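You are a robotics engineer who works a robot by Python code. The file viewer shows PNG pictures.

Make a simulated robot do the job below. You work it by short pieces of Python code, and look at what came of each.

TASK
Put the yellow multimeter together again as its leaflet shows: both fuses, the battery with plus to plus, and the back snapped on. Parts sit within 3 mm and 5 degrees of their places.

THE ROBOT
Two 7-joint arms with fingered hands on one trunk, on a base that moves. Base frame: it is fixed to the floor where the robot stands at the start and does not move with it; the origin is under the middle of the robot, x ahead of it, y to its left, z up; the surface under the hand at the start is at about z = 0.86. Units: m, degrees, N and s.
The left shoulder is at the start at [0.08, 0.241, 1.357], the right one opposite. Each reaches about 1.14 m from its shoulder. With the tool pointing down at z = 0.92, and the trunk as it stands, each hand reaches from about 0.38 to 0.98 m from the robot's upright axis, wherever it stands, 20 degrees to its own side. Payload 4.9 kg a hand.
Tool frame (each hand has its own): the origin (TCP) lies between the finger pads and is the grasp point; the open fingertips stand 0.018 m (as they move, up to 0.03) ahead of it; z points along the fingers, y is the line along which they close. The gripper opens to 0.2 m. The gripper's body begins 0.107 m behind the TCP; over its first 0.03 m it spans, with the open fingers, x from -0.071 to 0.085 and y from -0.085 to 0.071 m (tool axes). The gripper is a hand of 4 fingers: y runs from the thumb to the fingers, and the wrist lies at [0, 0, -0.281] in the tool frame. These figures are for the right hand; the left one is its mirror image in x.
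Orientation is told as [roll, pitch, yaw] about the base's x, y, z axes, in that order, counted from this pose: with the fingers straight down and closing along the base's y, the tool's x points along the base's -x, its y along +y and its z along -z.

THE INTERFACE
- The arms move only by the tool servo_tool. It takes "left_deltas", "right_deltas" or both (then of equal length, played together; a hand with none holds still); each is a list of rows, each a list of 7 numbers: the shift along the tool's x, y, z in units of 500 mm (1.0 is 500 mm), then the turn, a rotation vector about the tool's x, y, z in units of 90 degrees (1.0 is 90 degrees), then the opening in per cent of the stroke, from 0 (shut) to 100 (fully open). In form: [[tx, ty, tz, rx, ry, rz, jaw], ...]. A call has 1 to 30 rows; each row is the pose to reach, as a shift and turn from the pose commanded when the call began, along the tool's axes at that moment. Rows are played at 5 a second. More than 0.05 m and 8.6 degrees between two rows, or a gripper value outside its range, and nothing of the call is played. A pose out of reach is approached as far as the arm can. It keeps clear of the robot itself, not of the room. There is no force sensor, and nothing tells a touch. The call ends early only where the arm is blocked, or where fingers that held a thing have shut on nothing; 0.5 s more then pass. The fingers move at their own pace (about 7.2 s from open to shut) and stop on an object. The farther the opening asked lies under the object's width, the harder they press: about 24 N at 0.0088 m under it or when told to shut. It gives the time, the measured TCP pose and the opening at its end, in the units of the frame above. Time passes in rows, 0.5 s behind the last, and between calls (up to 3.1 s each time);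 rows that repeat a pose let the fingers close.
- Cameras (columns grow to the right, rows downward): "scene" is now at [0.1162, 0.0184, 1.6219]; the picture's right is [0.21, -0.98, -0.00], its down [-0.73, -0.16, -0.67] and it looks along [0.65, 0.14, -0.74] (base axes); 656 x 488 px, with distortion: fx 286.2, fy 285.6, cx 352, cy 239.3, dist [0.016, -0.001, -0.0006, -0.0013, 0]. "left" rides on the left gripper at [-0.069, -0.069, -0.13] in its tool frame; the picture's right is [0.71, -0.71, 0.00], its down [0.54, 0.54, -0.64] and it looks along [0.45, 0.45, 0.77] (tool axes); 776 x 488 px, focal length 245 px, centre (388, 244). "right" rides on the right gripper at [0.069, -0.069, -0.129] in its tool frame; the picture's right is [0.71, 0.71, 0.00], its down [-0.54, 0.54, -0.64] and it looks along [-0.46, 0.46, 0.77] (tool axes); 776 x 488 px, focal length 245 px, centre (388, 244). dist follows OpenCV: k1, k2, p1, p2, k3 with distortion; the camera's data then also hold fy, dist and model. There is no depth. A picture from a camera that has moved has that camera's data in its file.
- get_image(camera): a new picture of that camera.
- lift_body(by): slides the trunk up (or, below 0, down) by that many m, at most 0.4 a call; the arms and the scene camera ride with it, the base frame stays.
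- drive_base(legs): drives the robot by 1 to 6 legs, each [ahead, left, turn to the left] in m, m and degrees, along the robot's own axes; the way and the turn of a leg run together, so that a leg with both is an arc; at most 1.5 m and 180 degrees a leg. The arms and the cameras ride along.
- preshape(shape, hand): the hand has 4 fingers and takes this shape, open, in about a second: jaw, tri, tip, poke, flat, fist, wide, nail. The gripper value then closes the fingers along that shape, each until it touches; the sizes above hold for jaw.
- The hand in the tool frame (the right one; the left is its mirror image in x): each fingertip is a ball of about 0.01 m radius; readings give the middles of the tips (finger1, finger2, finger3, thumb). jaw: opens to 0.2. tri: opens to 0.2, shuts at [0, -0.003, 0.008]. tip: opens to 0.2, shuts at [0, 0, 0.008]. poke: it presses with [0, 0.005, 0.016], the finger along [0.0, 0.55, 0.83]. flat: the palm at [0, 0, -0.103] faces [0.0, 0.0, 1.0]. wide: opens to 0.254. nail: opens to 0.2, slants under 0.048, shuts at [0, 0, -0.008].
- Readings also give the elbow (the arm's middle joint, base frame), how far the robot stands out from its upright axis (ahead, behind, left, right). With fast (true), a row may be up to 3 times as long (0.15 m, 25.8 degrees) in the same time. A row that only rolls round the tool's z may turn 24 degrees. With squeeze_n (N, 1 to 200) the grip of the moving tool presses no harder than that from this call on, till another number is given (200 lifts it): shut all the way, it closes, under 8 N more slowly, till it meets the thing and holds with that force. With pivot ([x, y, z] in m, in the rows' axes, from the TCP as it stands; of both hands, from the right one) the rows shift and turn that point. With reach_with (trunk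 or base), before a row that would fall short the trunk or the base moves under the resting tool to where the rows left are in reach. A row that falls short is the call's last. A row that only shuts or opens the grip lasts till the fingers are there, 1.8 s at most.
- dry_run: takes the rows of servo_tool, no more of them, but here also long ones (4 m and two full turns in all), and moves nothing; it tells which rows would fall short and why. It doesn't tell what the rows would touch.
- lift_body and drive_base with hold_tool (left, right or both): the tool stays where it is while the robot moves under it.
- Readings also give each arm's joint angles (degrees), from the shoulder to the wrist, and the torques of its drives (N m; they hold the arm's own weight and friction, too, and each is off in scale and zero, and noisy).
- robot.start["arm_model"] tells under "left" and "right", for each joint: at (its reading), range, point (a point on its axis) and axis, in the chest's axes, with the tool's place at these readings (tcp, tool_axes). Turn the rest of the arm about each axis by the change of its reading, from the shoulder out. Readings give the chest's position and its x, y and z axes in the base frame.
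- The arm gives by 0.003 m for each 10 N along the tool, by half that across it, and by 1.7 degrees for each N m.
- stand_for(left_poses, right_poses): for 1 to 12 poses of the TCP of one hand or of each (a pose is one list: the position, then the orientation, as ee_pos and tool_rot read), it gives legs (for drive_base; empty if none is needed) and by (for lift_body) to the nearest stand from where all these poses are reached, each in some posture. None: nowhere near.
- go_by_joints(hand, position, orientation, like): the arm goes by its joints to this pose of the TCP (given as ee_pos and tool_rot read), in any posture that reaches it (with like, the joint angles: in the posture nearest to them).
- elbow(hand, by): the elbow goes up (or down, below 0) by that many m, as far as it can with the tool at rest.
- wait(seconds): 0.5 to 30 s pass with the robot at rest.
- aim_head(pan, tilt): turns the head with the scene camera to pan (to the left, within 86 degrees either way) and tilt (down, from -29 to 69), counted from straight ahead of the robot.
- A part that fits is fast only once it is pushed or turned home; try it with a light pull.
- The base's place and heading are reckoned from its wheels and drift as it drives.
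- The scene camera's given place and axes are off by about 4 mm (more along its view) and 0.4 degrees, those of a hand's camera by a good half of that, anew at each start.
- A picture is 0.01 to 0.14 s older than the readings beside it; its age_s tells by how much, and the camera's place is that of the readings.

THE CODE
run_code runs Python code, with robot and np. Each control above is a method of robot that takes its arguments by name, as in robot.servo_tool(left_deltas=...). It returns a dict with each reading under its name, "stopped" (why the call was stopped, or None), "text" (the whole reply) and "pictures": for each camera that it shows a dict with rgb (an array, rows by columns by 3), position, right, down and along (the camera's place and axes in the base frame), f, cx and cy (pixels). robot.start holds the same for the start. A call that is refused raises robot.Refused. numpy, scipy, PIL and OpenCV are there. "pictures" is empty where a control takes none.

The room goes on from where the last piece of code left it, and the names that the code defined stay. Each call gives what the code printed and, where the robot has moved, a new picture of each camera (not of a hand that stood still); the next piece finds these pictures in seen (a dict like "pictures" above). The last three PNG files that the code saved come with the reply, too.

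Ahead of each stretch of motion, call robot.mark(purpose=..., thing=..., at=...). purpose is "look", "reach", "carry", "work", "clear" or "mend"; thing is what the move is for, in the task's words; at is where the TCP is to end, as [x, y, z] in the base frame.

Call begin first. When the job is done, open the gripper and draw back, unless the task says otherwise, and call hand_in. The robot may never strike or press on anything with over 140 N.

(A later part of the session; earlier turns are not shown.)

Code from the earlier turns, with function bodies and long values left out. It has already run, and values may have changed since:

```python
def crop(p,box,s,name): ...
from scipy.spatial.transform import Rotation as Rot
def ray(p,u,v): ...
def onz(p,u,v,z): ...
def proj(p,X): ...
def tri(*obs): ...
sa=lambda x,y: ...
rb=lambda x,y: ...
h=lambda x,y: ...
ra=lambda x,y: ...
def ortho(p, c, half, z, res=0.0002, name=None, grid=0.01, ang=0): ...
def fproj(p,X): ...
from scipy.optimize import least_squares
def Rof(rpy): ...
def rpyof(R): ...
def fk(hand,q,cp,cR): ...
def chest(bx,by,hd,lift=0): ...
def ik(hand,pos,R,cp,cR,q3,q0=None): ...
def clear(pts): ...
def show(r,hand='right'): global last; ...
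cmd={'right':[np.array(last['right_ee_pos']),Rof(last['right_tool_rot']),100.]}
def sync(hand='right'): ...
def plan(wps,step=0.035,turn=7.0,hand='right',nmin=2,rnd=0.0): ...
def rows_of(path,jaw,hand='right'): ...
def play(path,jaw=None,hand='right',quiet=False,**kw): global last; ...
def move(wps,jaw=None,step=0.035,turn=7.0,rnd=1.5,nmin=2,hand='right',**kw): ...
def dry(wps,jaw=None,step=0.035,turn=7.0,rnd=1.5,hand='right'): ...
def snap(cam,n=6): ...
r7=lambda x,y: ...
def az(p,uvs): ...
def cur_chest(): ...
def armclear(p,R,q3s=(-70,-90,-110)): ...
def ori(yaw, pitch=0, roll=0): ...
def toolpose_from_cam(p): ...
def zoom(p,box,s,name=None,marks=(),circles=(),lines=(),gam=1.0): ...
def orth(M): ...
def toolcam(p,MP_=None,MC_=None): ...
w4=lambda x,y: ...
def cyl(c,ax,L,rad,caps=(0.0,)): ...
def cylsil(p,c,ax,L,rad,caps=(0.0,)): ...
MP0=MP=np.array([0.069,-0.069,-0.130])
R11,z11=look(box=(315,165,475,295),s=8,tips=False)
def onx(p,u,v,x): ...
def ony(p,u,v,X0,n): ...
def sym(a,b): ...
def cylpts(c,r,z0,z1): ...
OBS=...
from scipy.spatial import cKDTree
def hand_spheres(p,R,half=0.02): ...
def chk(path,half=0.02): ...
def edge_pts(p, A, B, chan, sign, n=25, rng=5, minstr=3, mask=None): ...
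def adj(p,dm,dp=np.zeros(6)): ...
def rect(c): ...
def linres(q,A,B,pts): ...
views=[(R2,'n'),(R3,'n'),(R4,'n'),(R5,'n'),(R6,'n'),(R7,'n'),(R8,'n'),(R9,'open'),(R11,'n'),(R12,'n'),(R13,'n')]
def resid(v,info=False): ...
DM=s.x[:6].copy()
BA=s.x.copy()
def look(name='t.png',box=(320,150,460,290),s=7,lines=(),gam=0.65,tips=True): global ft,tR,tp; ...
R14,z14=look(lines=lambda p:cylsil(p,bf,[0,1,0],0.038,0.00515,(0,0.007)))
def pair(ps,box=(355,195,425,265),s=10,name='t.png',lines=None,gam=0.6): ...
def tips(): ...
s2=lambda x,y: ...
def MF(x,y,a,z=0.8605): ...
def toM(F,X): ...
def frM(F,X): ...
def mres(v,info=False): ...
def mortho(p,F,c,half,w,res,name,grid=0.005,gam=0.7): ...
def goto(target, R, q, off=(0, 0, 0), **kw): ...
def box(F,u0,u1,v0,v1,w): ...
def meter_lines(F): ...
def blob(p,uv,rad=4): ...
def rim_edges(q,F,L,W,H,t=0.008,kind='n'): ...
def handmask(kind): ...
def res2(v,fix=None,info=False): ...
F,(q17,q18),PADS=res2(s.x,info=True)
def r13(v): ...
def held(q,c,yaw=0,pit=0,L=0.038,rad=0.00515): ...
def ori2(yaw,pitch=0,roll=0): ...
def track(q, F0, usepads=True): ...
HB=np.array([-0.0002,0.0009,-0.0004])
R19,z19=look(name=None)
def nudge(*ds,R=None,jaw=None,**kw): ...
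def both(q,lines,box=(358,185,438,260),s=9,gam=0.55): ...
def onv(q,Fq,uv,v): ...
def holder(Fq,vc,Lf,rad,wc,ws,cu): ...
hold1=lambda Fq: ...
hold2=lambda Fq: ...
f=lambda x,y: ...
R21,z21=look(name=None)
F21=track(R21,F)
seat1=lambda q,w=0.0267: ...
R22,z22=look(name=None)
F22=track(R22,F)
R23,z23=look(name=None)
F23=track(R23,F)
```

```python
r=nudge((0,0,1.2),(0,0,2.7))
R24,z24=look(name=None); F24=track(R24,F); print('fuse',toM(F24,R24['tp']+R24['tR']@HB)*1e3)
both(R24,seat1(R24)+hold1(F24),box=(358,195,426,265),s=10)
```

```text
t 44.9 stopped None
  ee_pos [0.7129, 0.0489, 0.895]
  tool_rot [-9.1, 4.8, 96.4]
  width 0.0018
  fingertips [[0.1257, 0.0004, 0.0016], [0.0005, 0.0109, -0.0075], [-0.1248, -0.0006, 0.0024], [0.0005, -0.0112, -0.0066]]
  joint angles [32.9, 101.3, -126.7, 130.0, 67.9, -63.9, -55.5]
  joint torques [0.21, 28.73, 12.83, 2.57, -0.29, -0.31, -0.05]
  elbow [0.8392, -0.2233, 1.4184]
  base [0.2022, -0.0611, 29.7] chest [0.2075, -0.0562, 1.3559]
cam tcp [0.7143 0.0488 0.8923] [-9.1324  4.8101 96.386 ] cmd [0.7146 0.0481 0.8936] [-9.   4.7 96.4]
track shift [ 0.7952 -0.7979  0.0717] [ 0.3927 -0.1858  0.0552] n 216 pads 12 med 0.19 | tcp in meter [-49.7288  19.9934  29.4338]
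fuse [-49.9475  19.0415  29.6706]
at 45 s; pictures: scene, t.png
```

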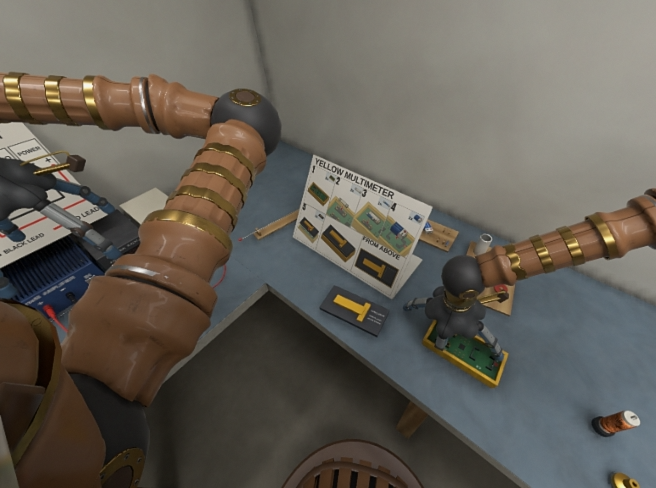

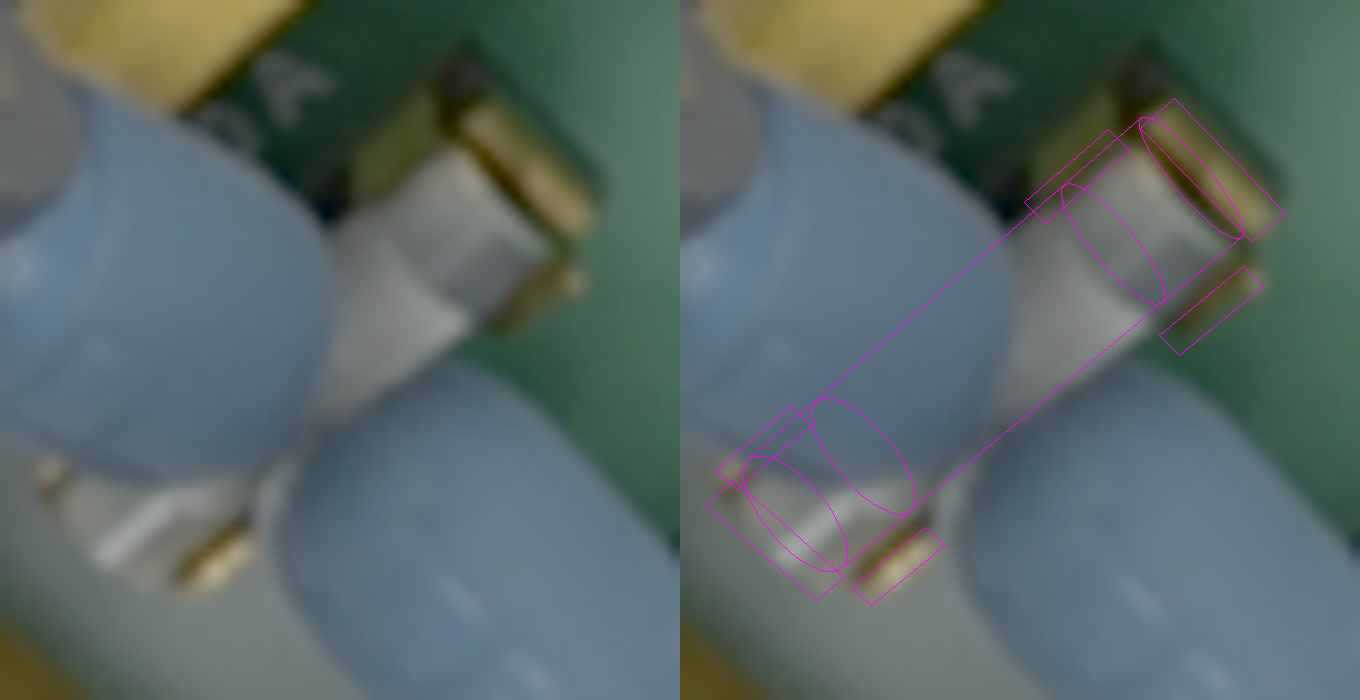

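```python
robot.mark(purpose='clear',thing='large fuse',at=[0.74,0.045,0.97])
p0,Rc,_=cmd['right']; p1=p0+F[1]@[0,-0.0008,-0.0015]
path=[(p1,Rc),(p1,Rc),(p1+[0,0,0.004],Rc),(p1+[0,0,0.014],Rc),(p1+[0.002,0,0.034],ori2(96,3,6)),(p1+[0.012,0,0.058],ori2(94,1.5,3)),(p1+[0.025,0,0.072],ori2(92,0,0))]
r=play(path,jaw=[0]+[7]*6)
R25,z25=look(name=None); F25=track(R25,F)
both(R25,seat1(R25)+hold1(F25),box=(358,165,438,245),s=9)
Q=[adj(p,DM,BA[16+6*j:22+6*j]) for j,(p,k) in enumerate(views)]
c12=zoom(Q[9],(405,75,505,180),9,'a.png',gam=0.6); c14=zoom(R14,(450,0,620,95),8,'b.png',gam=0.6)
```

```text
t 47.6 stopped None
  ee_pos [0.7374, 0.0481, 0.9675]
  tool_rot [0.0, -0.2, 91.8]
  width 0.0138
  fingertips [[0.1415, -0.0006, -0.0085], [-0.0001, 0.0165, -0.0074], [-0.1387, 0.0, -0.006], [0.0001, -0.0174, -0.0083]]
  joint angles [43.0, 107.6, -117.9, 128.2, 87.0, -57.3, -70.4]
  joint torques [-0.22, 27.07, 11.81, -0.33, -0.19, 0.16, 0.06]
  elbow [0.8212, -0.2957, 1.4721]
  base [0.2022, -0.0611, 29.7] chest [0.2065, -0.057, 1.356]
cam tcp [0.7385 0.0472 0.9669] [-0.0243 -0.1891 91.88  ] cmd [0.7388 0.0481 0.9641] [ 0.  0. 92.]
track shift [ 0.7927 -2.4329  0.071 ] [-0.0538 -0.0132  0.1418] n 219 pads 12 med 0.09 | tcp in meter [-46.7804  44.0847 104.4715]
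at 48 s; pictures: scene, right, t.png, a.png, b.png
```

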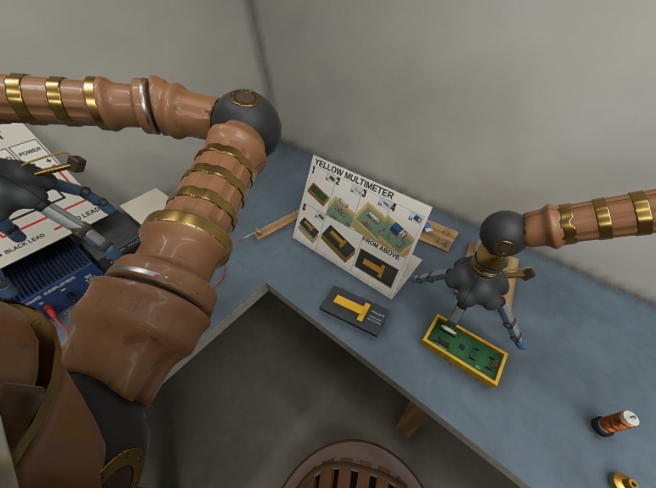

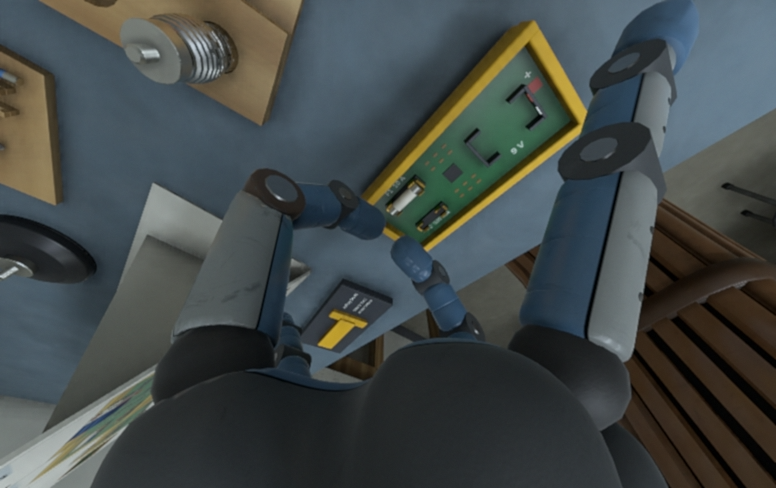

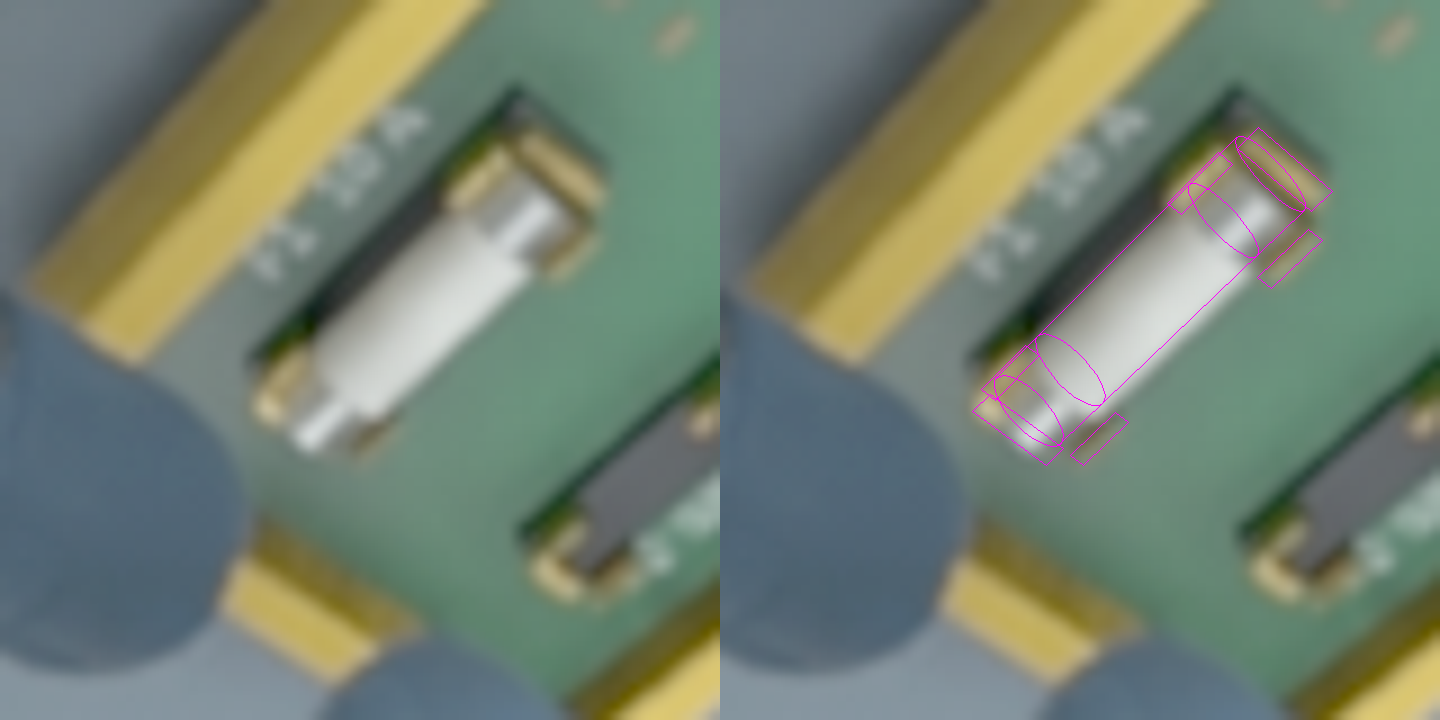

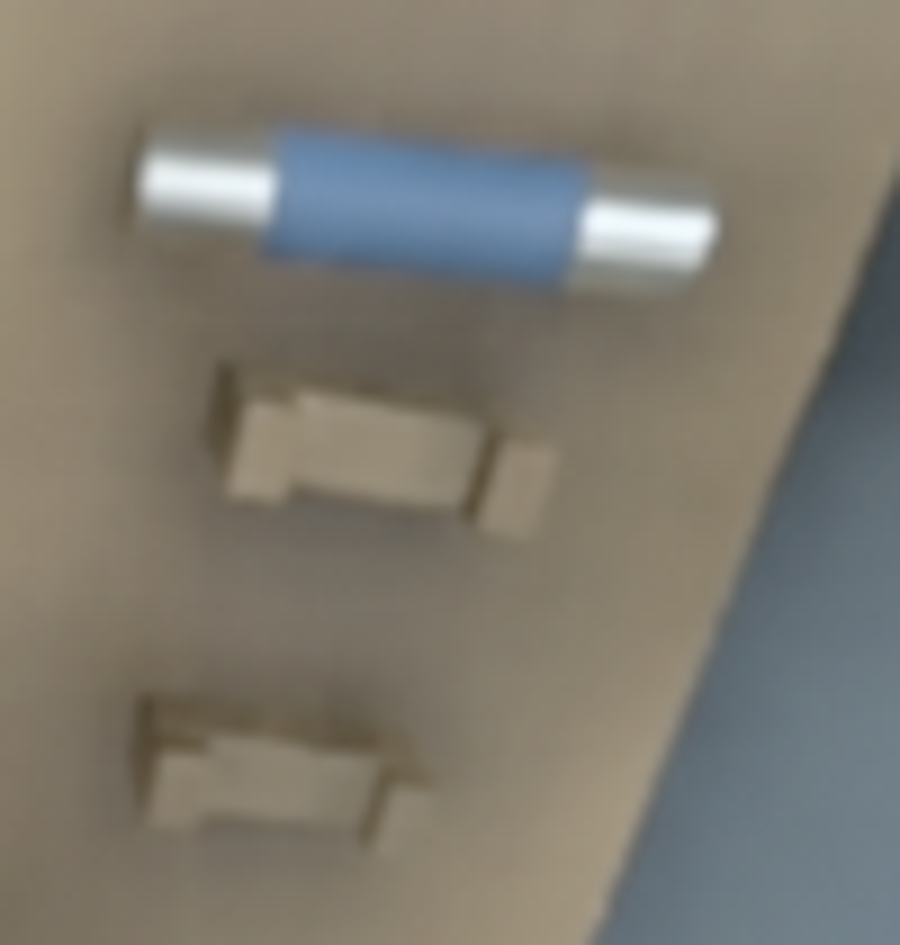

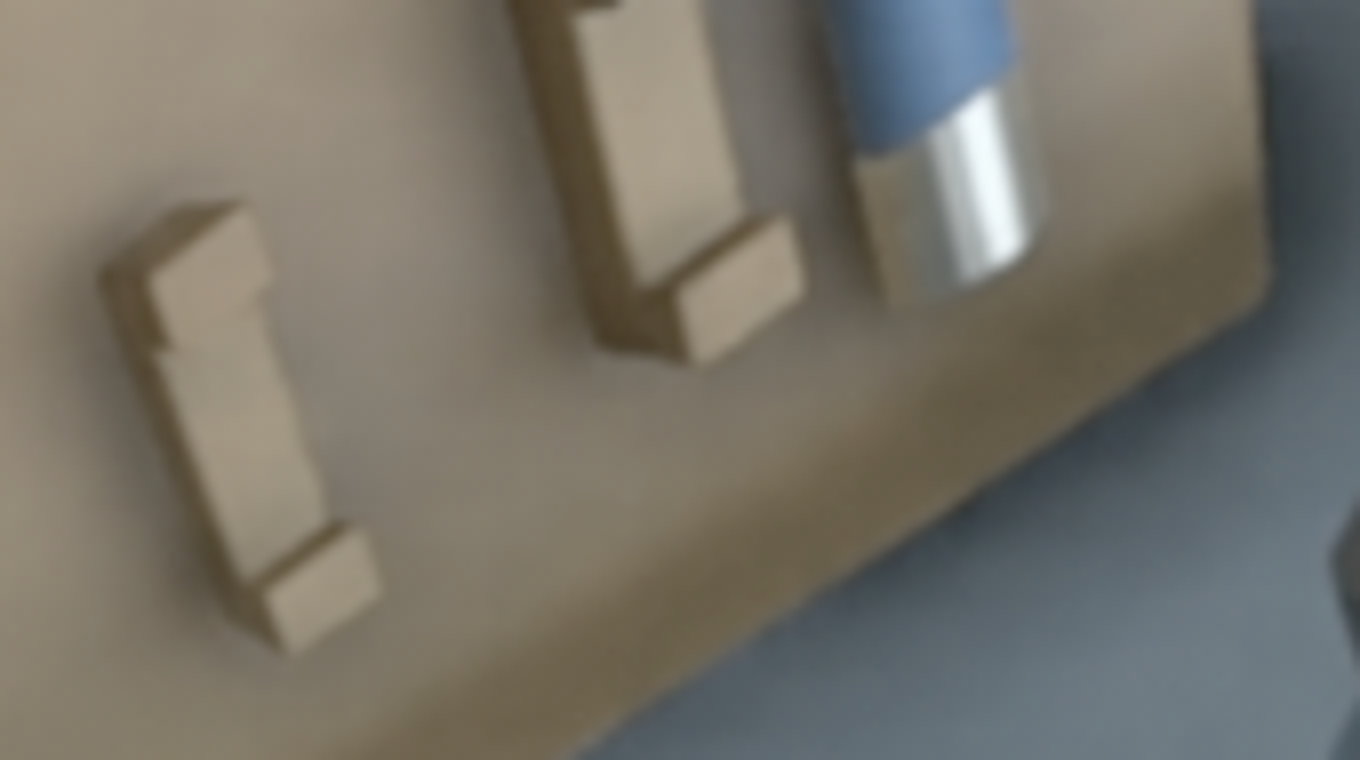

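```python
BF=(BA[6:9].copy(),Rot.from_euler('z',BA[9],degrees=True).as_matrix()); print(BF[0])
def fitboard(raw,prior=None):
    c=rect(BA[6:12]); v=np.zeros(6); m=handmask('n')
    for it in range(2):
        q=adj(raw,DM,v); e=[edge_pts(q,c[i],c[(i+1)%4],[1,0,-1],1,mask=m,n=50,rng=5 if it==0 else 3) for i in range(4)]
        def res(v):
            q=adj(raw,DM,v); rr=np.concatenate([linres(q,c[i],c[(i+1)%4],e[i]) for i in range(4)])
            return np.r_[v[:3]/0.0008,v[3:]/np.radians(0.1),np.sign(rr)*np.sqrt(2*np.log1p((rr/0.7)**2/2))]
        s=least_squares(res,v,x_scale='jac'); v=s.x
    q=adj(raw,DM,v); q['raw']=raw; print('board fit',[len(x) for x in e],v[:3]*1e3,np.degrees(v[3:]),np.median(np.abs(s.fun)).round(2),'| tcp on board',toM(BF,q['tp'])*1e3); return q
q14=fitboard(R14['raw']); q12=Q[9]
for n,a_,b_ in [('A near post, near-left top',(695,366),(530,541)),('A near post near-right top',(808,288),(558,447)),('A near post far-left top',(672,288),(476,530)),('A near post far-right',(783,214),(503,438)),('A saddle near-left',(638,292),(460,512)),('B near post nl',(290,660),(410,858)),('B far post fl',(148,272),(148,825)),('B far post fr',(243,203),(160,748))]:
    X,e=tri((q14,*c14(*a_)),(q12,*c12(*b_))); print(n,toM(BF,X)*1e3,e)
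zb=BF[0][2]
print('foot',toM(BF,onz(q14,*c14(598,347),zb))*1e3,toM(BF,onz(q12,*c12(222,362),zb))*1e3)
for uv in [(135,178),(272,190),(578,226),(702,240)]: print('fuse',toM(BF,onz(q12,*c12(*uv),zb+.0032))*1e3,onz(q12,*c12(*uv),zb+.0032))
o25=zoom(R25,(100,0,320,140),5,'a.png',gam=0.6); o13=zoom(Q[10],(660,0,776,185),6,'b.png',gam=0.6); o19=zoom(R19,(100,0,260,120),6,'c.png',gam=0.6)
```

```text
[1.0204 0.2745 0.8677]
board fit [1, 0, 28, 37] [0.1608 1.3318 0.6762] [-0.0299 -0.0202 -0.0549] 0.14 | tcp on board [-84.4802  56.8157   0.184 ]
A near post, near-left top [-37.3628 -45.8621  11.6081] [0.0, 0.0]
A near post near-right top [-37.3615 -50.9611  11.4623] [0.0002, 0.0002]
A near post far-left top [-34.0249 -45.8748  11.1497] [0.0001, 0.0001]
A near post far-right [-34.1729 -50.8342  10.8768] [0.0001, 0.0001]
A saddle near-left [-34.0987 -45.8163   7.5323] [0.0, 0.0]
B near post nl [-37.2815 -25.8029  10.8871] [0.0005, 0.0005]
B far post fl [-19.152  -25.8133  11.501 ] [0.0001, 0.0001]
B far post fr [-19.2114 -30.4796  10.7459] [0.0002, 0.0002]
foot [-37.3231 -46.2861   0.    ] [-19.3734 -50.1153   0.    ]
fuse [-11.4215 -59.1575   3.2   ] [1.0178 0.2143 0.8709]
fuse [-19.2219 -59.7344   3.2   ] [1.0102 0.2125 0.8709]
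fuse [-37.0504 -60.602    3.2   ] [0.9926 0.2091 0.8709]
fuse [-44.3842 -60.9877   3.2   ] [0.9854 0.2076 0.8709]
at 48 s; pictures: a.png, b.png, c.png
```

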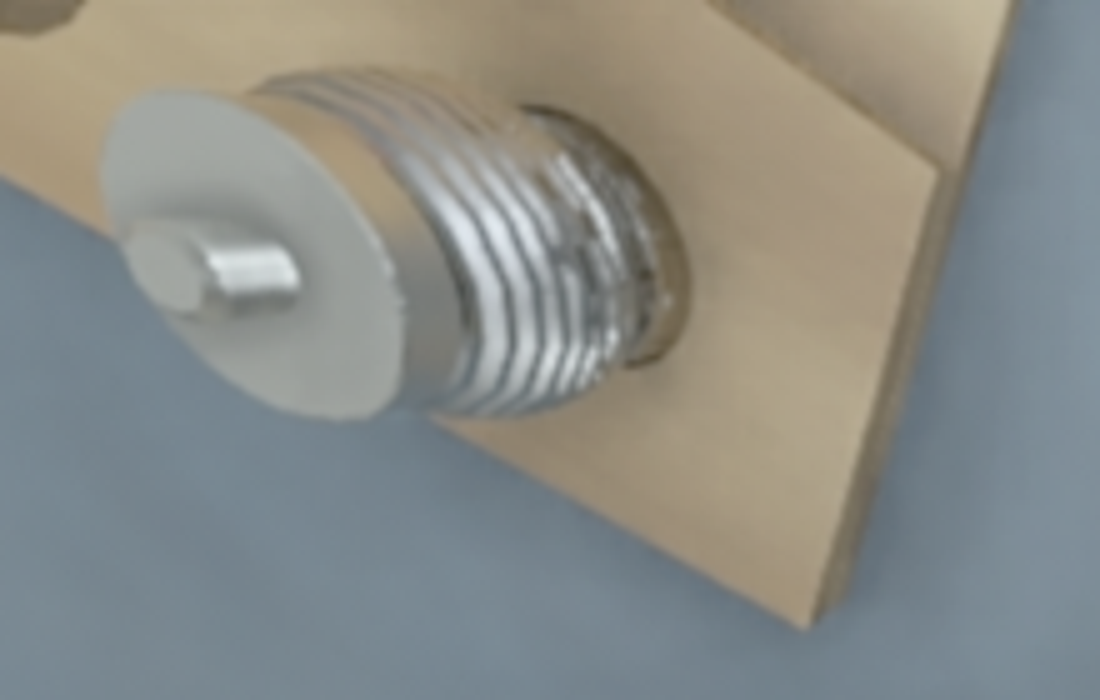

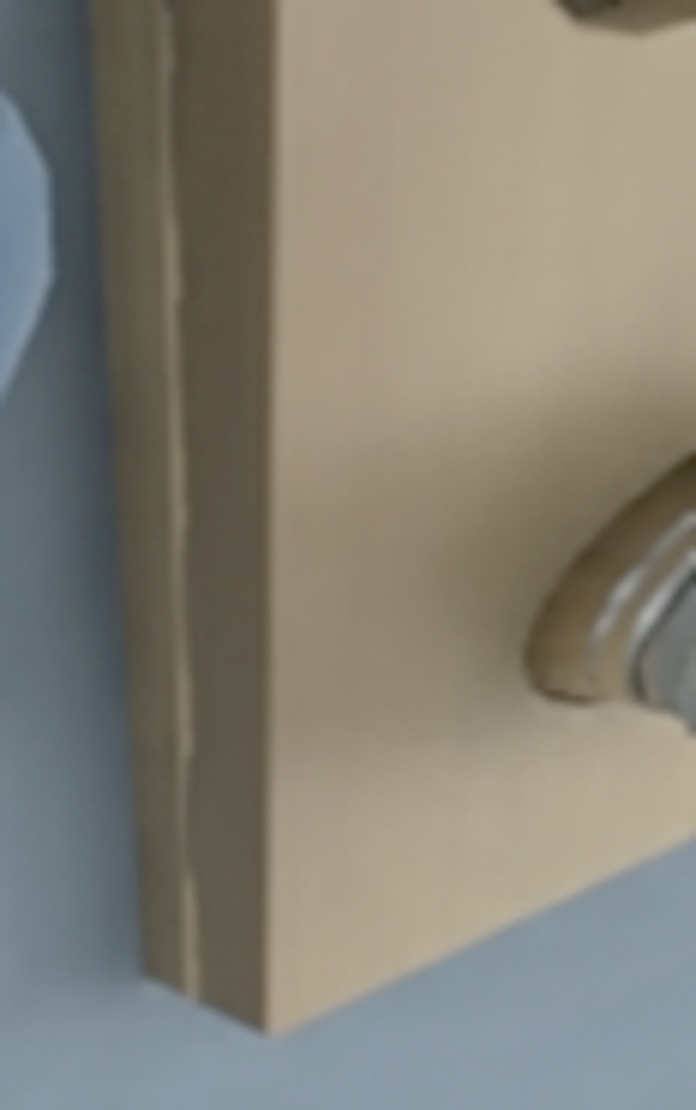

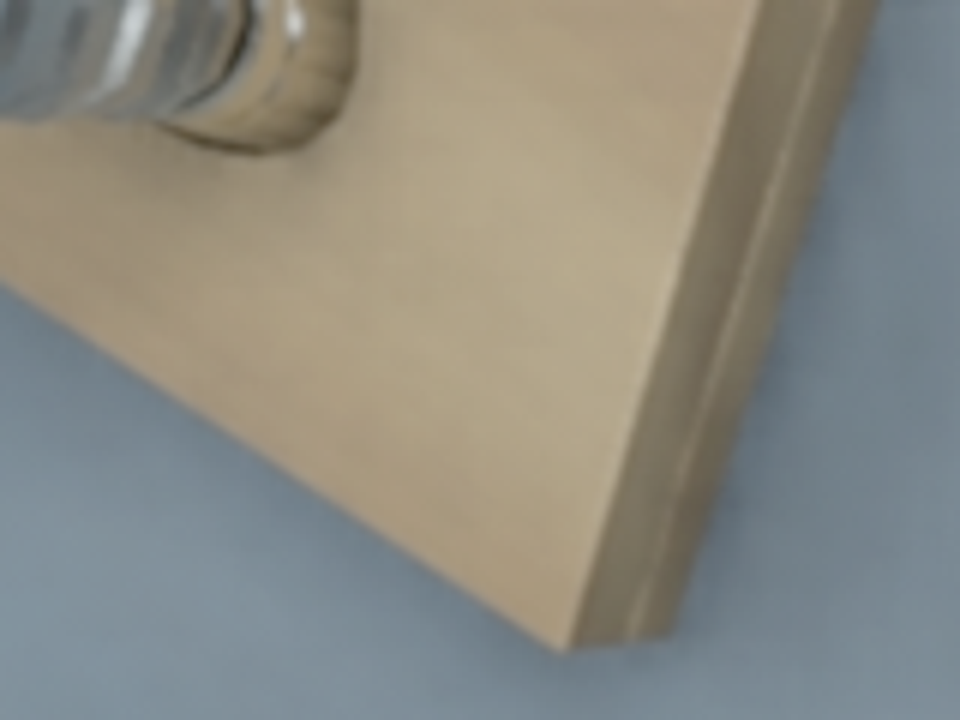

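```python
print('corner top',tri((R25,*o25(808,632)),(Q[10],*o13(268,1037)),(R19,*o19(566,656))))
print('corner foot',tri((R25,*o25(843,603)),(Q[10],*o13(140,975)),(R19,*o19(675,637))))
print('spring stud',tri((R25,*o25(163,268)),(q17,86,9)))
t2=zoom(Q[0],(280,10,345,75),12,'a.png',gam=0.8)
SS=snap('scene',1); ts=zoom(SS,(440,215,530,320),9,'b.png',gam=0.8)
T=toolcam(R11); T['position']=MP0+DM[:3]
def onyt(p,u,v,y):
    o,d=ray(p,u,v); return o+d*(y-o[1])/d[1]
print(onyt(T,643,140,-0.0115),onyt(T,662,47,-0.0105))
```

```text
corner top (array([0.8415, 0.0965, 0.8776]), [0.001, 0.0004, 0.0013])
corner foot (array([0.842 , 0.0964, 0.8598]), [0.0011, 0.0003, 0.0012])
spring stud (array([0.9003, 0.0851, 0.933 ]), [0.001, 0.001])
[ 0.1016 -0.0115 -0.0689] [ 0.1276 -0.0105 -0.0374]
at 48 s; pictures: a.png, b.png
```

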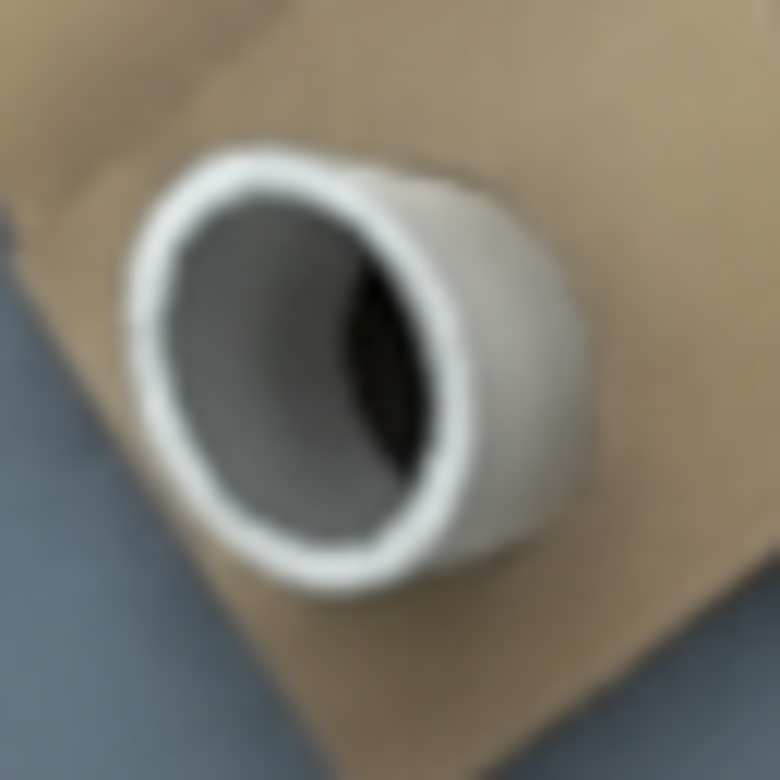

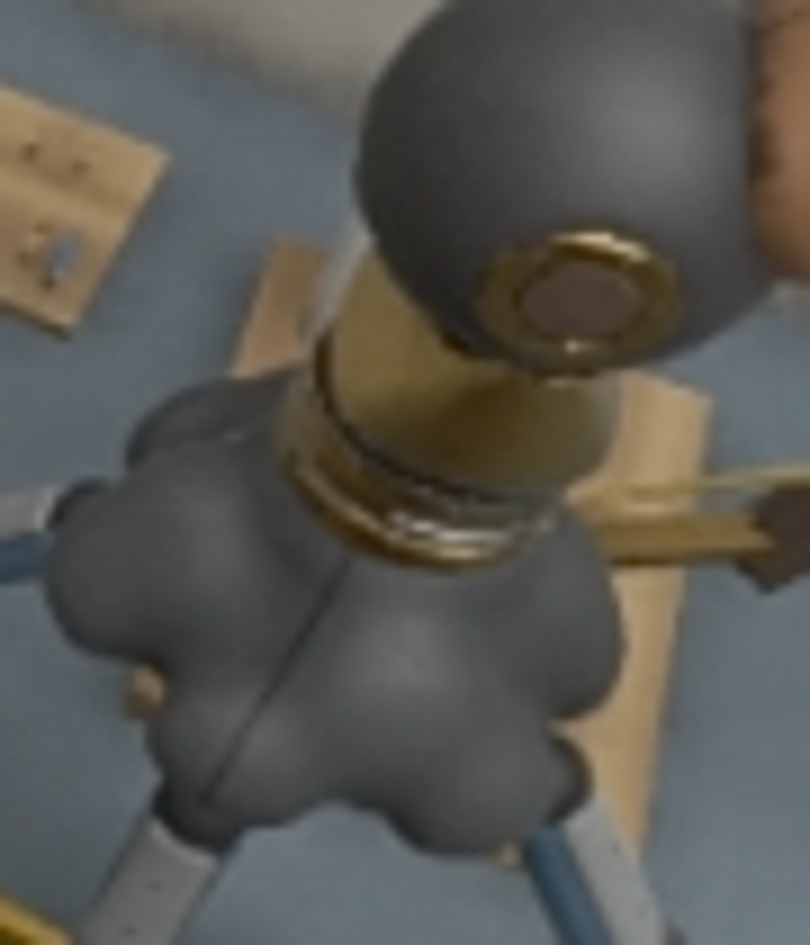

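```python
tb=onz(Q[0],*t2(300,368),0.943); print(tb,[np.linalg.norm(onz(Q[0],*t2(*uv),0.943)-tb) for uv in [(126,320),(474,410),(262,148),(340,592)]])
OBS['tube']=cylpts(tb[:2],.0185,.87,.946); OBS['plug']=cylpts((.895,.078),.02,.87,.95); KD={k:cKDTree(v) for k,v in OBS.items()}
def hand_spheres(p,R,half=0.02,sq=False):
    sp=[([0,0,-0.135],0.072),([0,0,-0.2],0.04),([0,0,-0.24],0.04),([0,0,-0.281],0.045),([0.075,-0.075,-0.14],0.025)]
    e=half-0.019
    for sg in(1,-1):
        chs=[np.array([[0,half,-0.008],[0,0.0434+e,-0.0168],[0,0.068+e*.7,-0.048],[0,0.057,-0.11]])*[1,sg,1],np.array([[.146,0,-.013],[.1276,0,-.0374],[.1016,0,-.069],[.057,0,-.11]])*[sg,1,1]]
        if SQ: chs.append(np.array([[.122,0,.004],[.11,0,-.024],[.092,0,-.06],[.057,0,-.11]])*[sg,1,1])
        for ch in chs:
            for t in np.linspace(0,1,8):
                for i in range(3): sp.append((ch[i]+t*(ch[i+1]-ch[i]),0.0115))
    return np.array([p+R@np.array(c) for c,_ in sp]),np.array([r for _,r in sp])
SQ=True
sf=frM(BF,[-0.028,-0.0601,0.0032]); print(sf)
for yw in (92,94,96,98): print(yw,chk([(sf+[0,0,0.0036+dz],ori2(yw,4,2)) for dz in (0,0.02,0.04,0.06)],0.03))
robot.mark(purpose='reach',thing='small fuse',at=(sf+[0,0,0.0036]).tolist())
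Rg=ori2(94,4,2)
W=[([0.80,0.04,0.985],ori2(92,1,0)),([0.90,0.045,0.99],ori2(92,2,1)),([0.97,0.13,0.99],Rg),([1.0,0.205,0.975],Rg),([1.002,0.211,0.945],Rg)]
path=plan(W,0.035,6,rnd=1.2); print(len(path),chk(path,0.03))
r=play(path,jaw=20,squeeze_n=200)
R26,z26=look(box=(330,0,600,260),s=4.5,gam=0.8); q26=fitboard(R26['raw']); q26['cmd']=R26['cmd']
```

```text
[1.0356 0.1097 0.943 ] [np.float64(0.0183419176007654), np.float64(0.01863939442074084), np.float64(0.01778128071242511), np.float64(0.019512664431338807)]
[1.0015 0.2109 0.8709]
92 {'face': (0.0801, 3), 'strut': (0.1062, 0), 'mount': (0.0357, 0), 'tube': (0.0017, 1), 'plug': (0.0785, 0), 'wall': (0.0703, 0)}
94 {'face': (0.0798, 3), 'strut': (0.102, 0), 'mount': (0.0343, 0), 'tube': (-0.002, 1), 'plug': (0.0827, 1), 'wall': (0.068, 0)}
96 {'face': (0.0795, 3), 'strut': (0.0979, 0), 'mount': (0.0337, 0), 'tube': (-0.0056, 2), 'plug': (0.0868, 1), 'wall': (0.0658, 0)}
98 {'face': (0.0793, 3), 'strut': (0.0936, 0), 'mount': (0.0333, 0), 'tube': (-0.0091, 2), 'plug': (0.0908, 0), 'wall': (0.0637, 0)}
13 {'face': (0.0314, 1), 'strut': (0.1047, 7), 'mount': (0.0745, 12), 'tube': (0.0026, 12), 'plug': (0.0359, 6), 'wall': (0.0676, 12)}
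t 50.7 stopped None
  ee_pos [0.9991, 0.2117, 0.9458]
  tool_rot [-1.8, 4.2, 94.1]
  width 0.0392
  fingertips [[0.1454, 0.0007, -0.0135], [0.0003, 0.0297, -0.0078], [-0.1462, 0.0003, -0.0128], [0.0009, -0.0305, -0.0081]]
  joint angles [21.0, 95.3, -117.3, 67.8, 102.6, -70.2, -110.8]
  joint torques [0.53, 39.01, 12.93, -3.73, -0.36, -0.02, 0.12]
  elbow [0.8274, -0.1249, 1.3791]
  base [0.2022, -0.061, 29.7] chest [0.2073, -0.0544, 1.3568]
cam tcp [0.9995 0.2117 0.9443] [-1.8194  4.218  94.0483] cmd [1.002 0.211 0.945] [-2.  4. 94.]
board fit [50, 16, 13, 21] [1.1545 1.0451 0.5279] [-0.0289 -0.0252 -0.0305] 0.25 | tcp on board [-28.6413 -58.1722  77.0871]
at 51 s; pictures: scene, right, t.png
```

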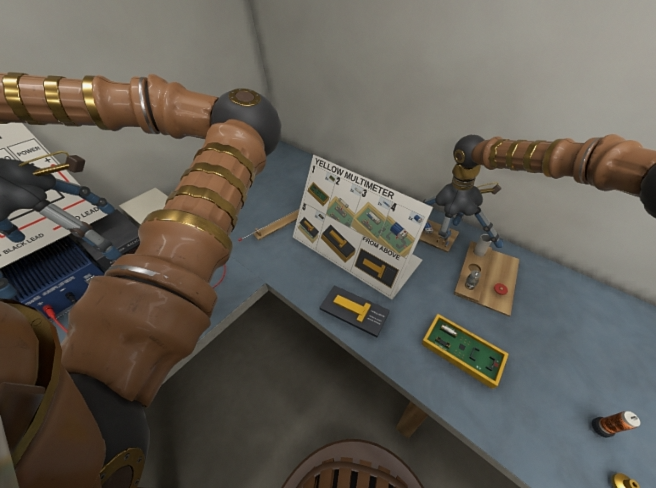

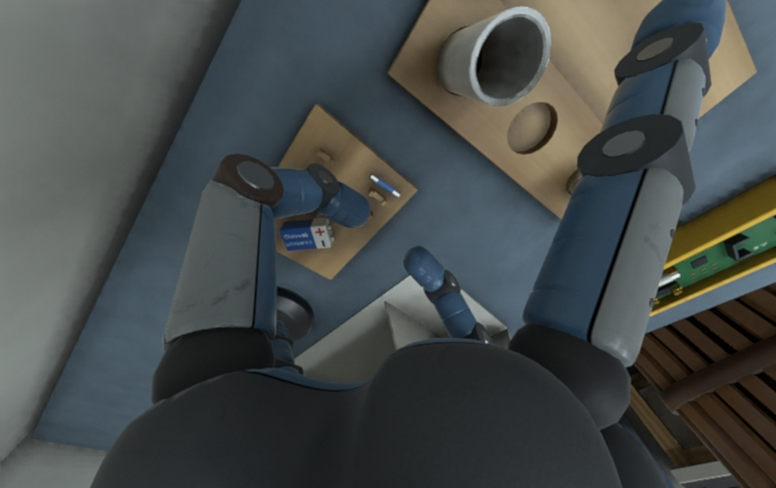

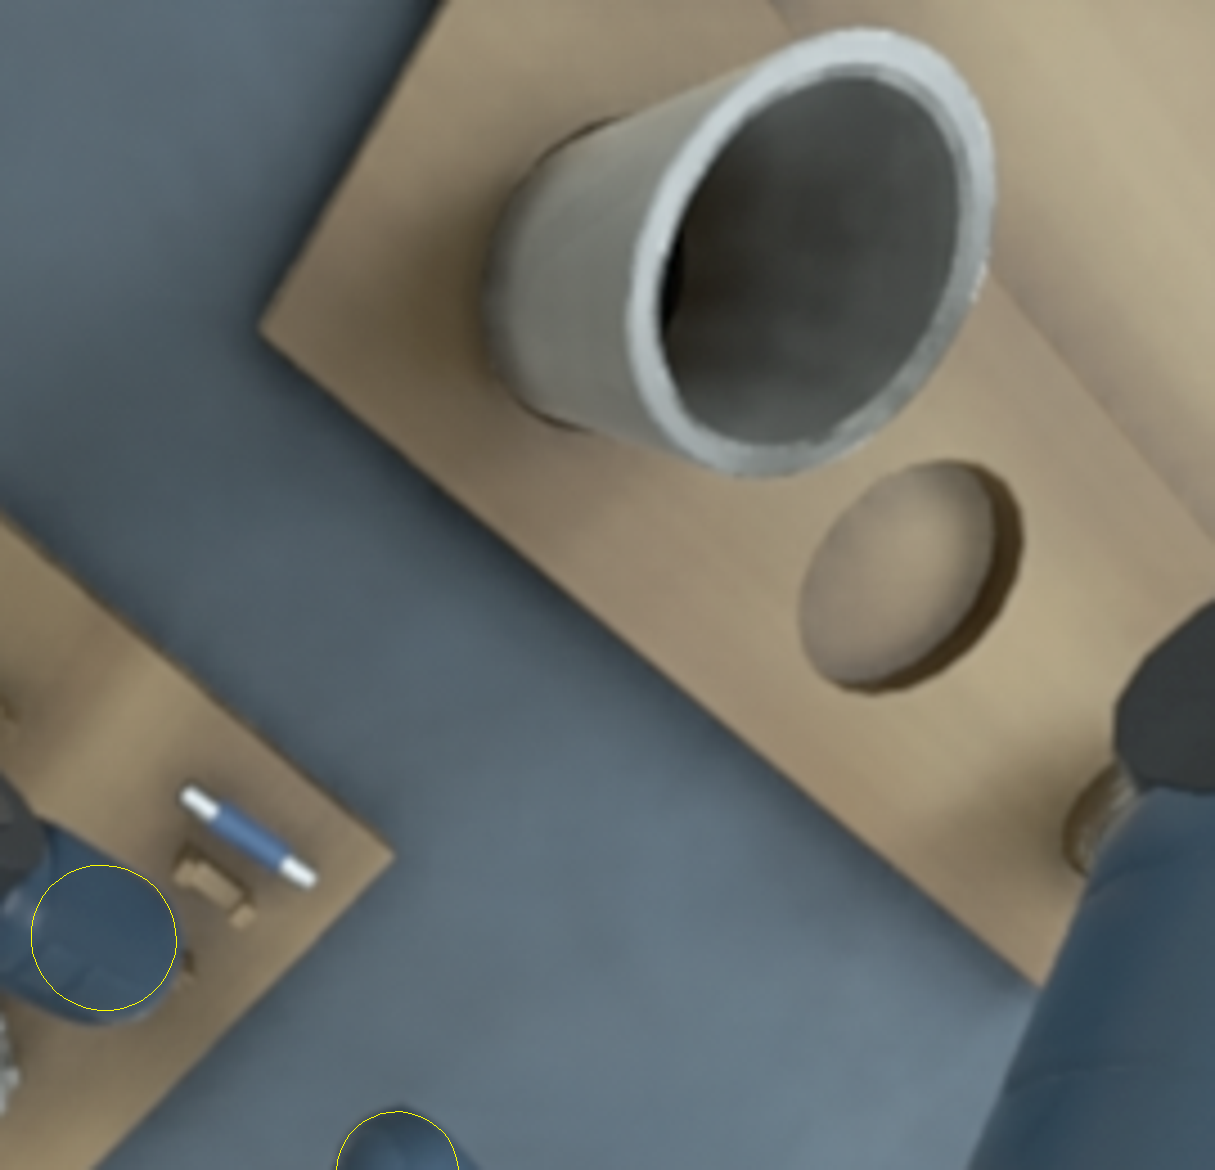

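```python
top=[z26(*a) for a in [(627,320),(650,200),(750,68),(865,28),(960,80),(995,190),(975,300),(890,420),(765,479),(665,432)]]
bot=[z26(*a) for a in [(486,300),(500,220),(540,162),(600,125),(520,398),(565,424)]]
top2=[t2(*a) for a in [(128,320),(472,410),(262,150),(340,590)]]
def rr(v): return np.r_[[np.linalg.norm(onz(q26,*u,v[2])[:2]-v[:2])-v[3] for u in top],[np.linalg.norm(onz(q26,*u,0.879)[:2]-v[:2])-v[3] for u in bot]]
s=least_squares(rr,[1.036,.11,.943,.018]); print(s.x,s.fun*1e3); TB=s.x
OBS['tube']=np.r_[cylpts(TB[:2],TB[3],.88,.92),cylpts(TB[:2],TB[3],.92,TB[2])]; KD={k:cKDTree(v) for k,v in OBS.items()}
for uv in [(186,793),(316,883)]: print(toM(BF,onz(q26,*z26(*uv),zb+.005))*1e3)
for SQ in (False,True):
  for yw,rl in [(90,2),(91,2),(92,2),(93,2),(92,3),(93,4)]: print(yw,rl,chk([(sf+[0,0,0.0036+dz],ori2(yw,4,rl)) for dz in (0,0.01)],0.03)['tube'])
ortho(q26,(1.01,0.20),(0.07,0.16),0.879,res=0.00025,name='a.png',grid=0.02)
```

```text
[1.035  0.1118 0.9503 0.0179] [-0.2698 -0.1793 -0.1737 -0.2701 -0.3929 -0.1097  0.1649 -0.0863  0.0536
 -0.3153 -0.2823  0.3218  0.3777  0.6179  0.0999  0.4436]
[-11.6959 -58.4866   5.    ]
[-44.3799 -60.7703   5.    ]
90 2 (0.0064, 0)
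91 2 (0.0047, 0)
92 2 (0.003, 0)
93 2 (0.0012, 0)
92 3 (0.0041, 0)
93 4 (0.0034, 1)
90 2 (0.0054, 1)
91 2 (0.0036, 1)
92 2 (0.0018, 1)
93 2 (0.0001, 1)
92 3 (0.0024, 1)
93 4 (0.0012, 0)
at 51 s; pictures: a.png
```

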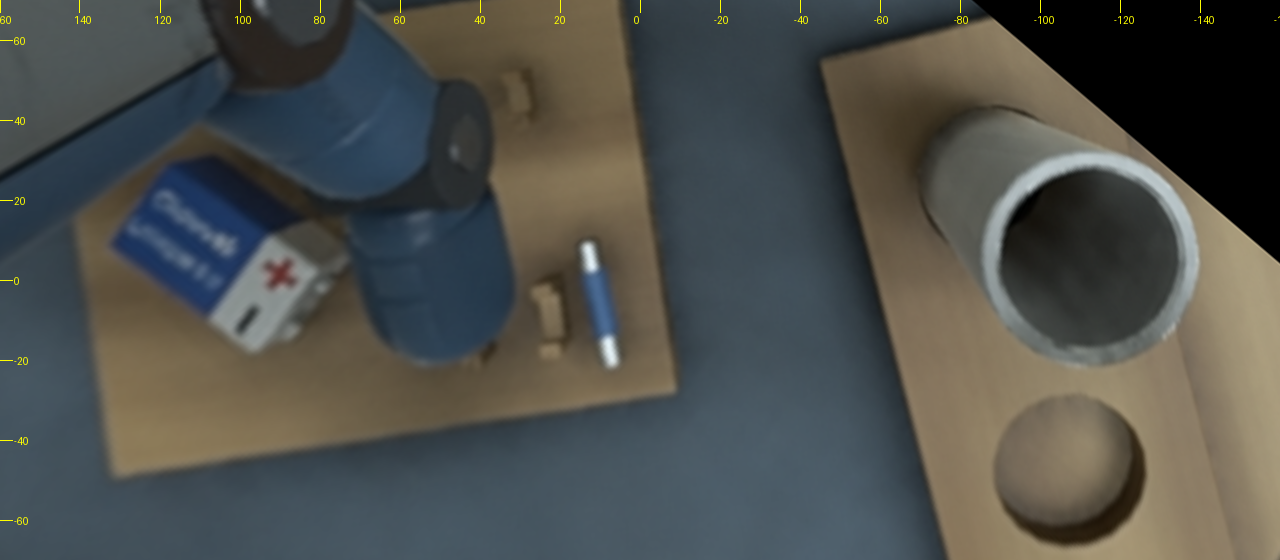

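```python
SQ=False
dirf=np.array([np.cos(np.radians(12)),np.sin(np.radians(12)),0]); sf=frM(BF,[-0.028,-0.0599,0.0032])
Rg=ori2(94.5,2.3,1.5); NT=np.array([0,-0.024,0.004])
p=goto(sf+dirf*0.0185+[0,0,0.0005],Rg,q26,NT); print(p)
W=[(p+[0,0,0.05],Rg),(p,Rg)]
path=plan(W,0.015); print(chk([(a+q26['tp']-q26['cmd'][0],b) for a,b in path],0.032))
r=play(path,jaw=22)
R27,z27=look(name=None); q27=fitboard(R27['raw']); q27['cmd']=R27['cmd']
def nails(q,half): return [[q['tp']+q['tR']@[x,sg*half,0.004] for x in (-0.004,0.004)] for sg in (1,-1)]
both(q27,cylsil(q27,sf,dirf,0.032,0.0032,(0,0.007))+nails(q27,0.024),box=(335,175,450,285),s=6.3)
for sg in (1,-1): print(toM(BF,q27['tp']+q27['tR']@[0,sg*0.024,0.004])*1e3)
```

```text
[0.997  0.2115 0.875 ]
{'face': (0.0764, 0), 'strut': (0.1004, 5), 'mount': (0.0315, 5), 'tube': (0.0037, 4), 'plug': (0.0784, 5), 'wall': (0.07, 0)}
t 52.5 stopped None
  ee_pos [0.9963, 0.2124, 0.877]
  tool_rot [-1.7, 2.7, 94.5]
  width 0.0425
  fingertips [[0.1454, 0.0007, -0.0135], [0.0004, 0.0317, -0.0079], [-0.1462, 0.0003, -0.0128], [-0.0001, -0.0315, -0.008]]
  joint angles [20.4, 89.6, -118.9, 65.3, 99.7, -65.5, -111.6]
  joint torques [0.14, 41.49, 12.58, -2.38, -0.35, 0.13, 0.05]
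  elbow [0.8282, -0.1231, 1.3342]
  base [0.2022, -0.061, 29.7] chest [0.209, -0.0551, 1.3568]
cam tcp [0.9969 0.2125 0.8763] [-1.5803  2.7082 94.5527] cmd [0.997  0.2115 0.875 ] [-1.5  2.3 94.5]
board fit [50, 7, 4, 36] [-0.7839  1.1916 -0.7741] [-0.0763 -0.0153  0.0166] 0.12 | tcp on board [-32.8991 -56.5508   7.8612]
[-56.7404 -55.1767   3.2025]
[ -8.8624 -58.3275   4.5323]
at 52 s; pictures: scene, right, t.png
```

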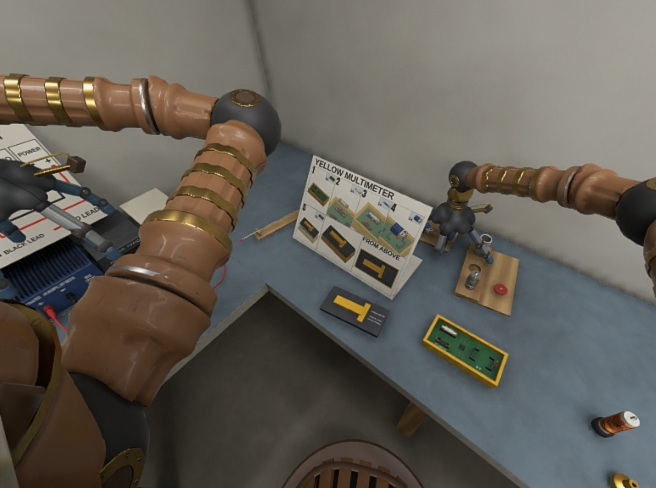

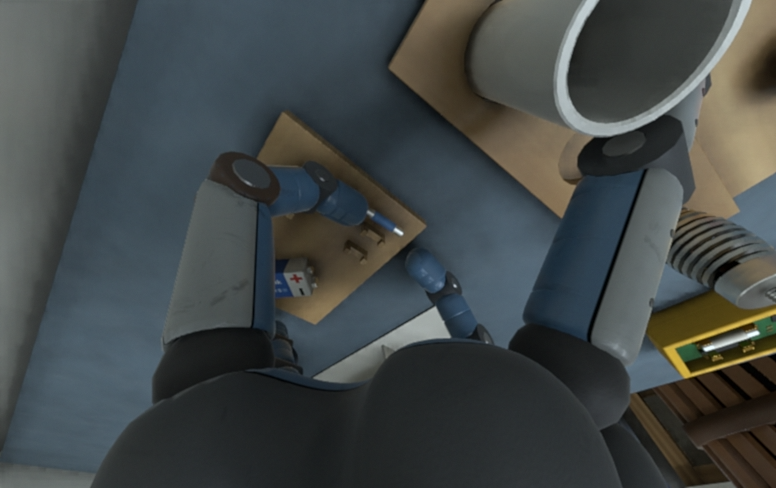

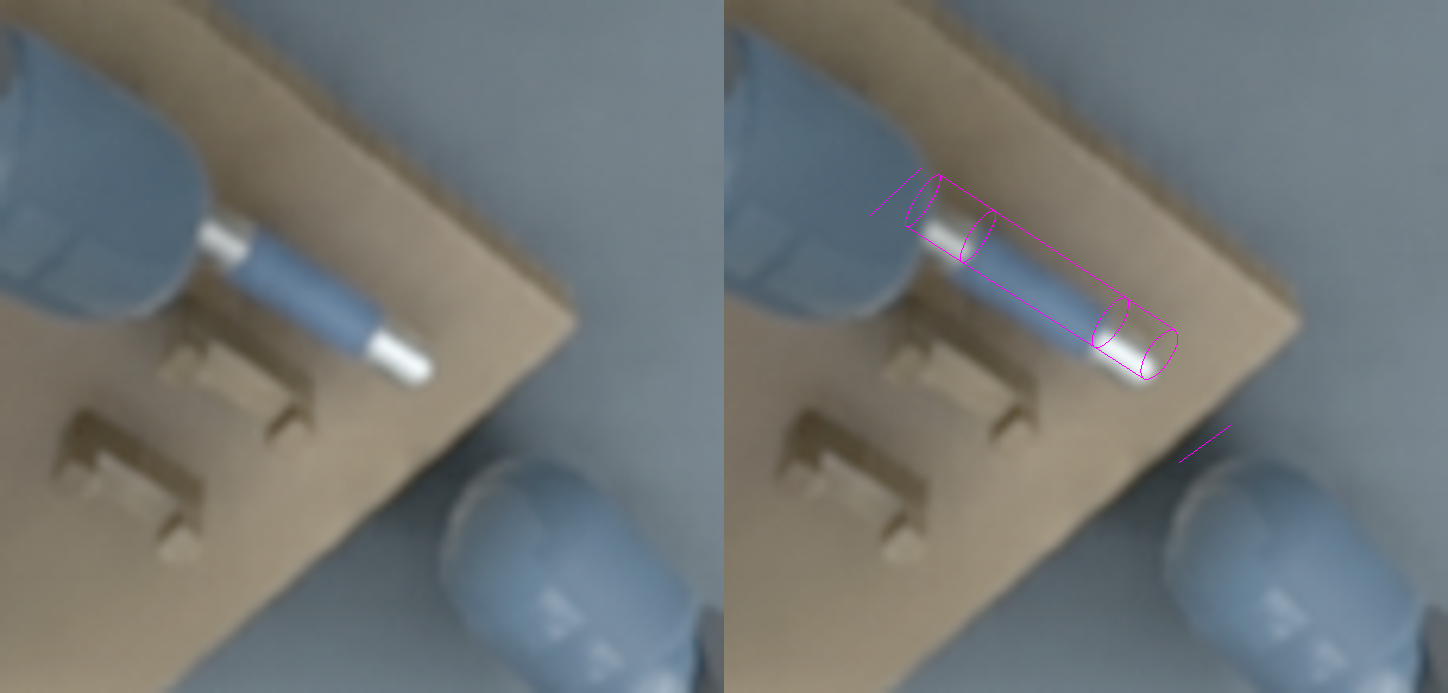

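```python
f=lambda x,y:(335+x/6.3-.5,175+y/6.3-.5)
k27=zoom(R27,(250,100,440,335),5,'a.png',gam=0.7,lines=[rect(BA[6:12])+rect(BA[6:12])[:1]])
c=rect(BA[6:12]); m=handmask('n')
e=[edge_pts(R27,c[i],c[(i+1)%4],[1,0,-1],1,mask=m if i!=1 else None,n=60,rng=5) for i in range(4)]
e[1]=e[1][e[1][:,1]<150]
def res(v):
    q=adj(R27['raw'],DM,v); dz=np.array([0,0,-0.0065])
    rr=np.concatenate([linres(q,c[0]+dz,c[1]+dz,e[0])]+[linres(q,c[i],c[(i+1)%4],e[i]) for i in (1,2,3)])
    return np.r_[v[:3]/0.0008,v[3:]/np.radians(0.1),np.sign(rr)*np.sqrt(2*np.log1p((rr/0.7)**2/2))]
s=least_squares(res,np.zeros(6),x_scale='jac'); q27=adj(R27['raw'],DM,s.x); q27['cmd']=R27['cmd']; print(s.x[:3]*1e3,toM(BF,q27['tp'])*1e3)
ends=[onz(q27,*f(*uv),zb+.0032) for uv in [(245,249),(375,336)]]; print([toM(BF,x)*1e3 for x in ends]); sfc=(ends[0]+ends[1])/2; d=ends[0]-ends[1]; print(np.degrees(np.arctan2(d[1],d[0])))
for sg in (1,-1): print(toM(BF,q27['tp']+q27['tR']@[0,sg*0.0235,0.004])*1e3)
both(q27,cylsil(q27,sf,dirf,0.032,0.0032,(0,0.007))+nails(q27,0.0235),box=(335,175,450,285),s=6.3)
zoom(R27,(640,290,776,385),9,'b.png',gam=0.7)
```

```text
[-0.4647 -0.9182 -0.7385] [-32.892  -58.6846   7.8967]
[array([-19.3145, -59.6563,   3.2   ]), array([-37.2101, -60.4559,   3.2   ])]
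10.969777614321352
[-56.2346 -57.3272   3.2569]
[ -9.3555 -60.4379   4.5488]
at 52 s; pictures: a.png, t.png, b.png
```

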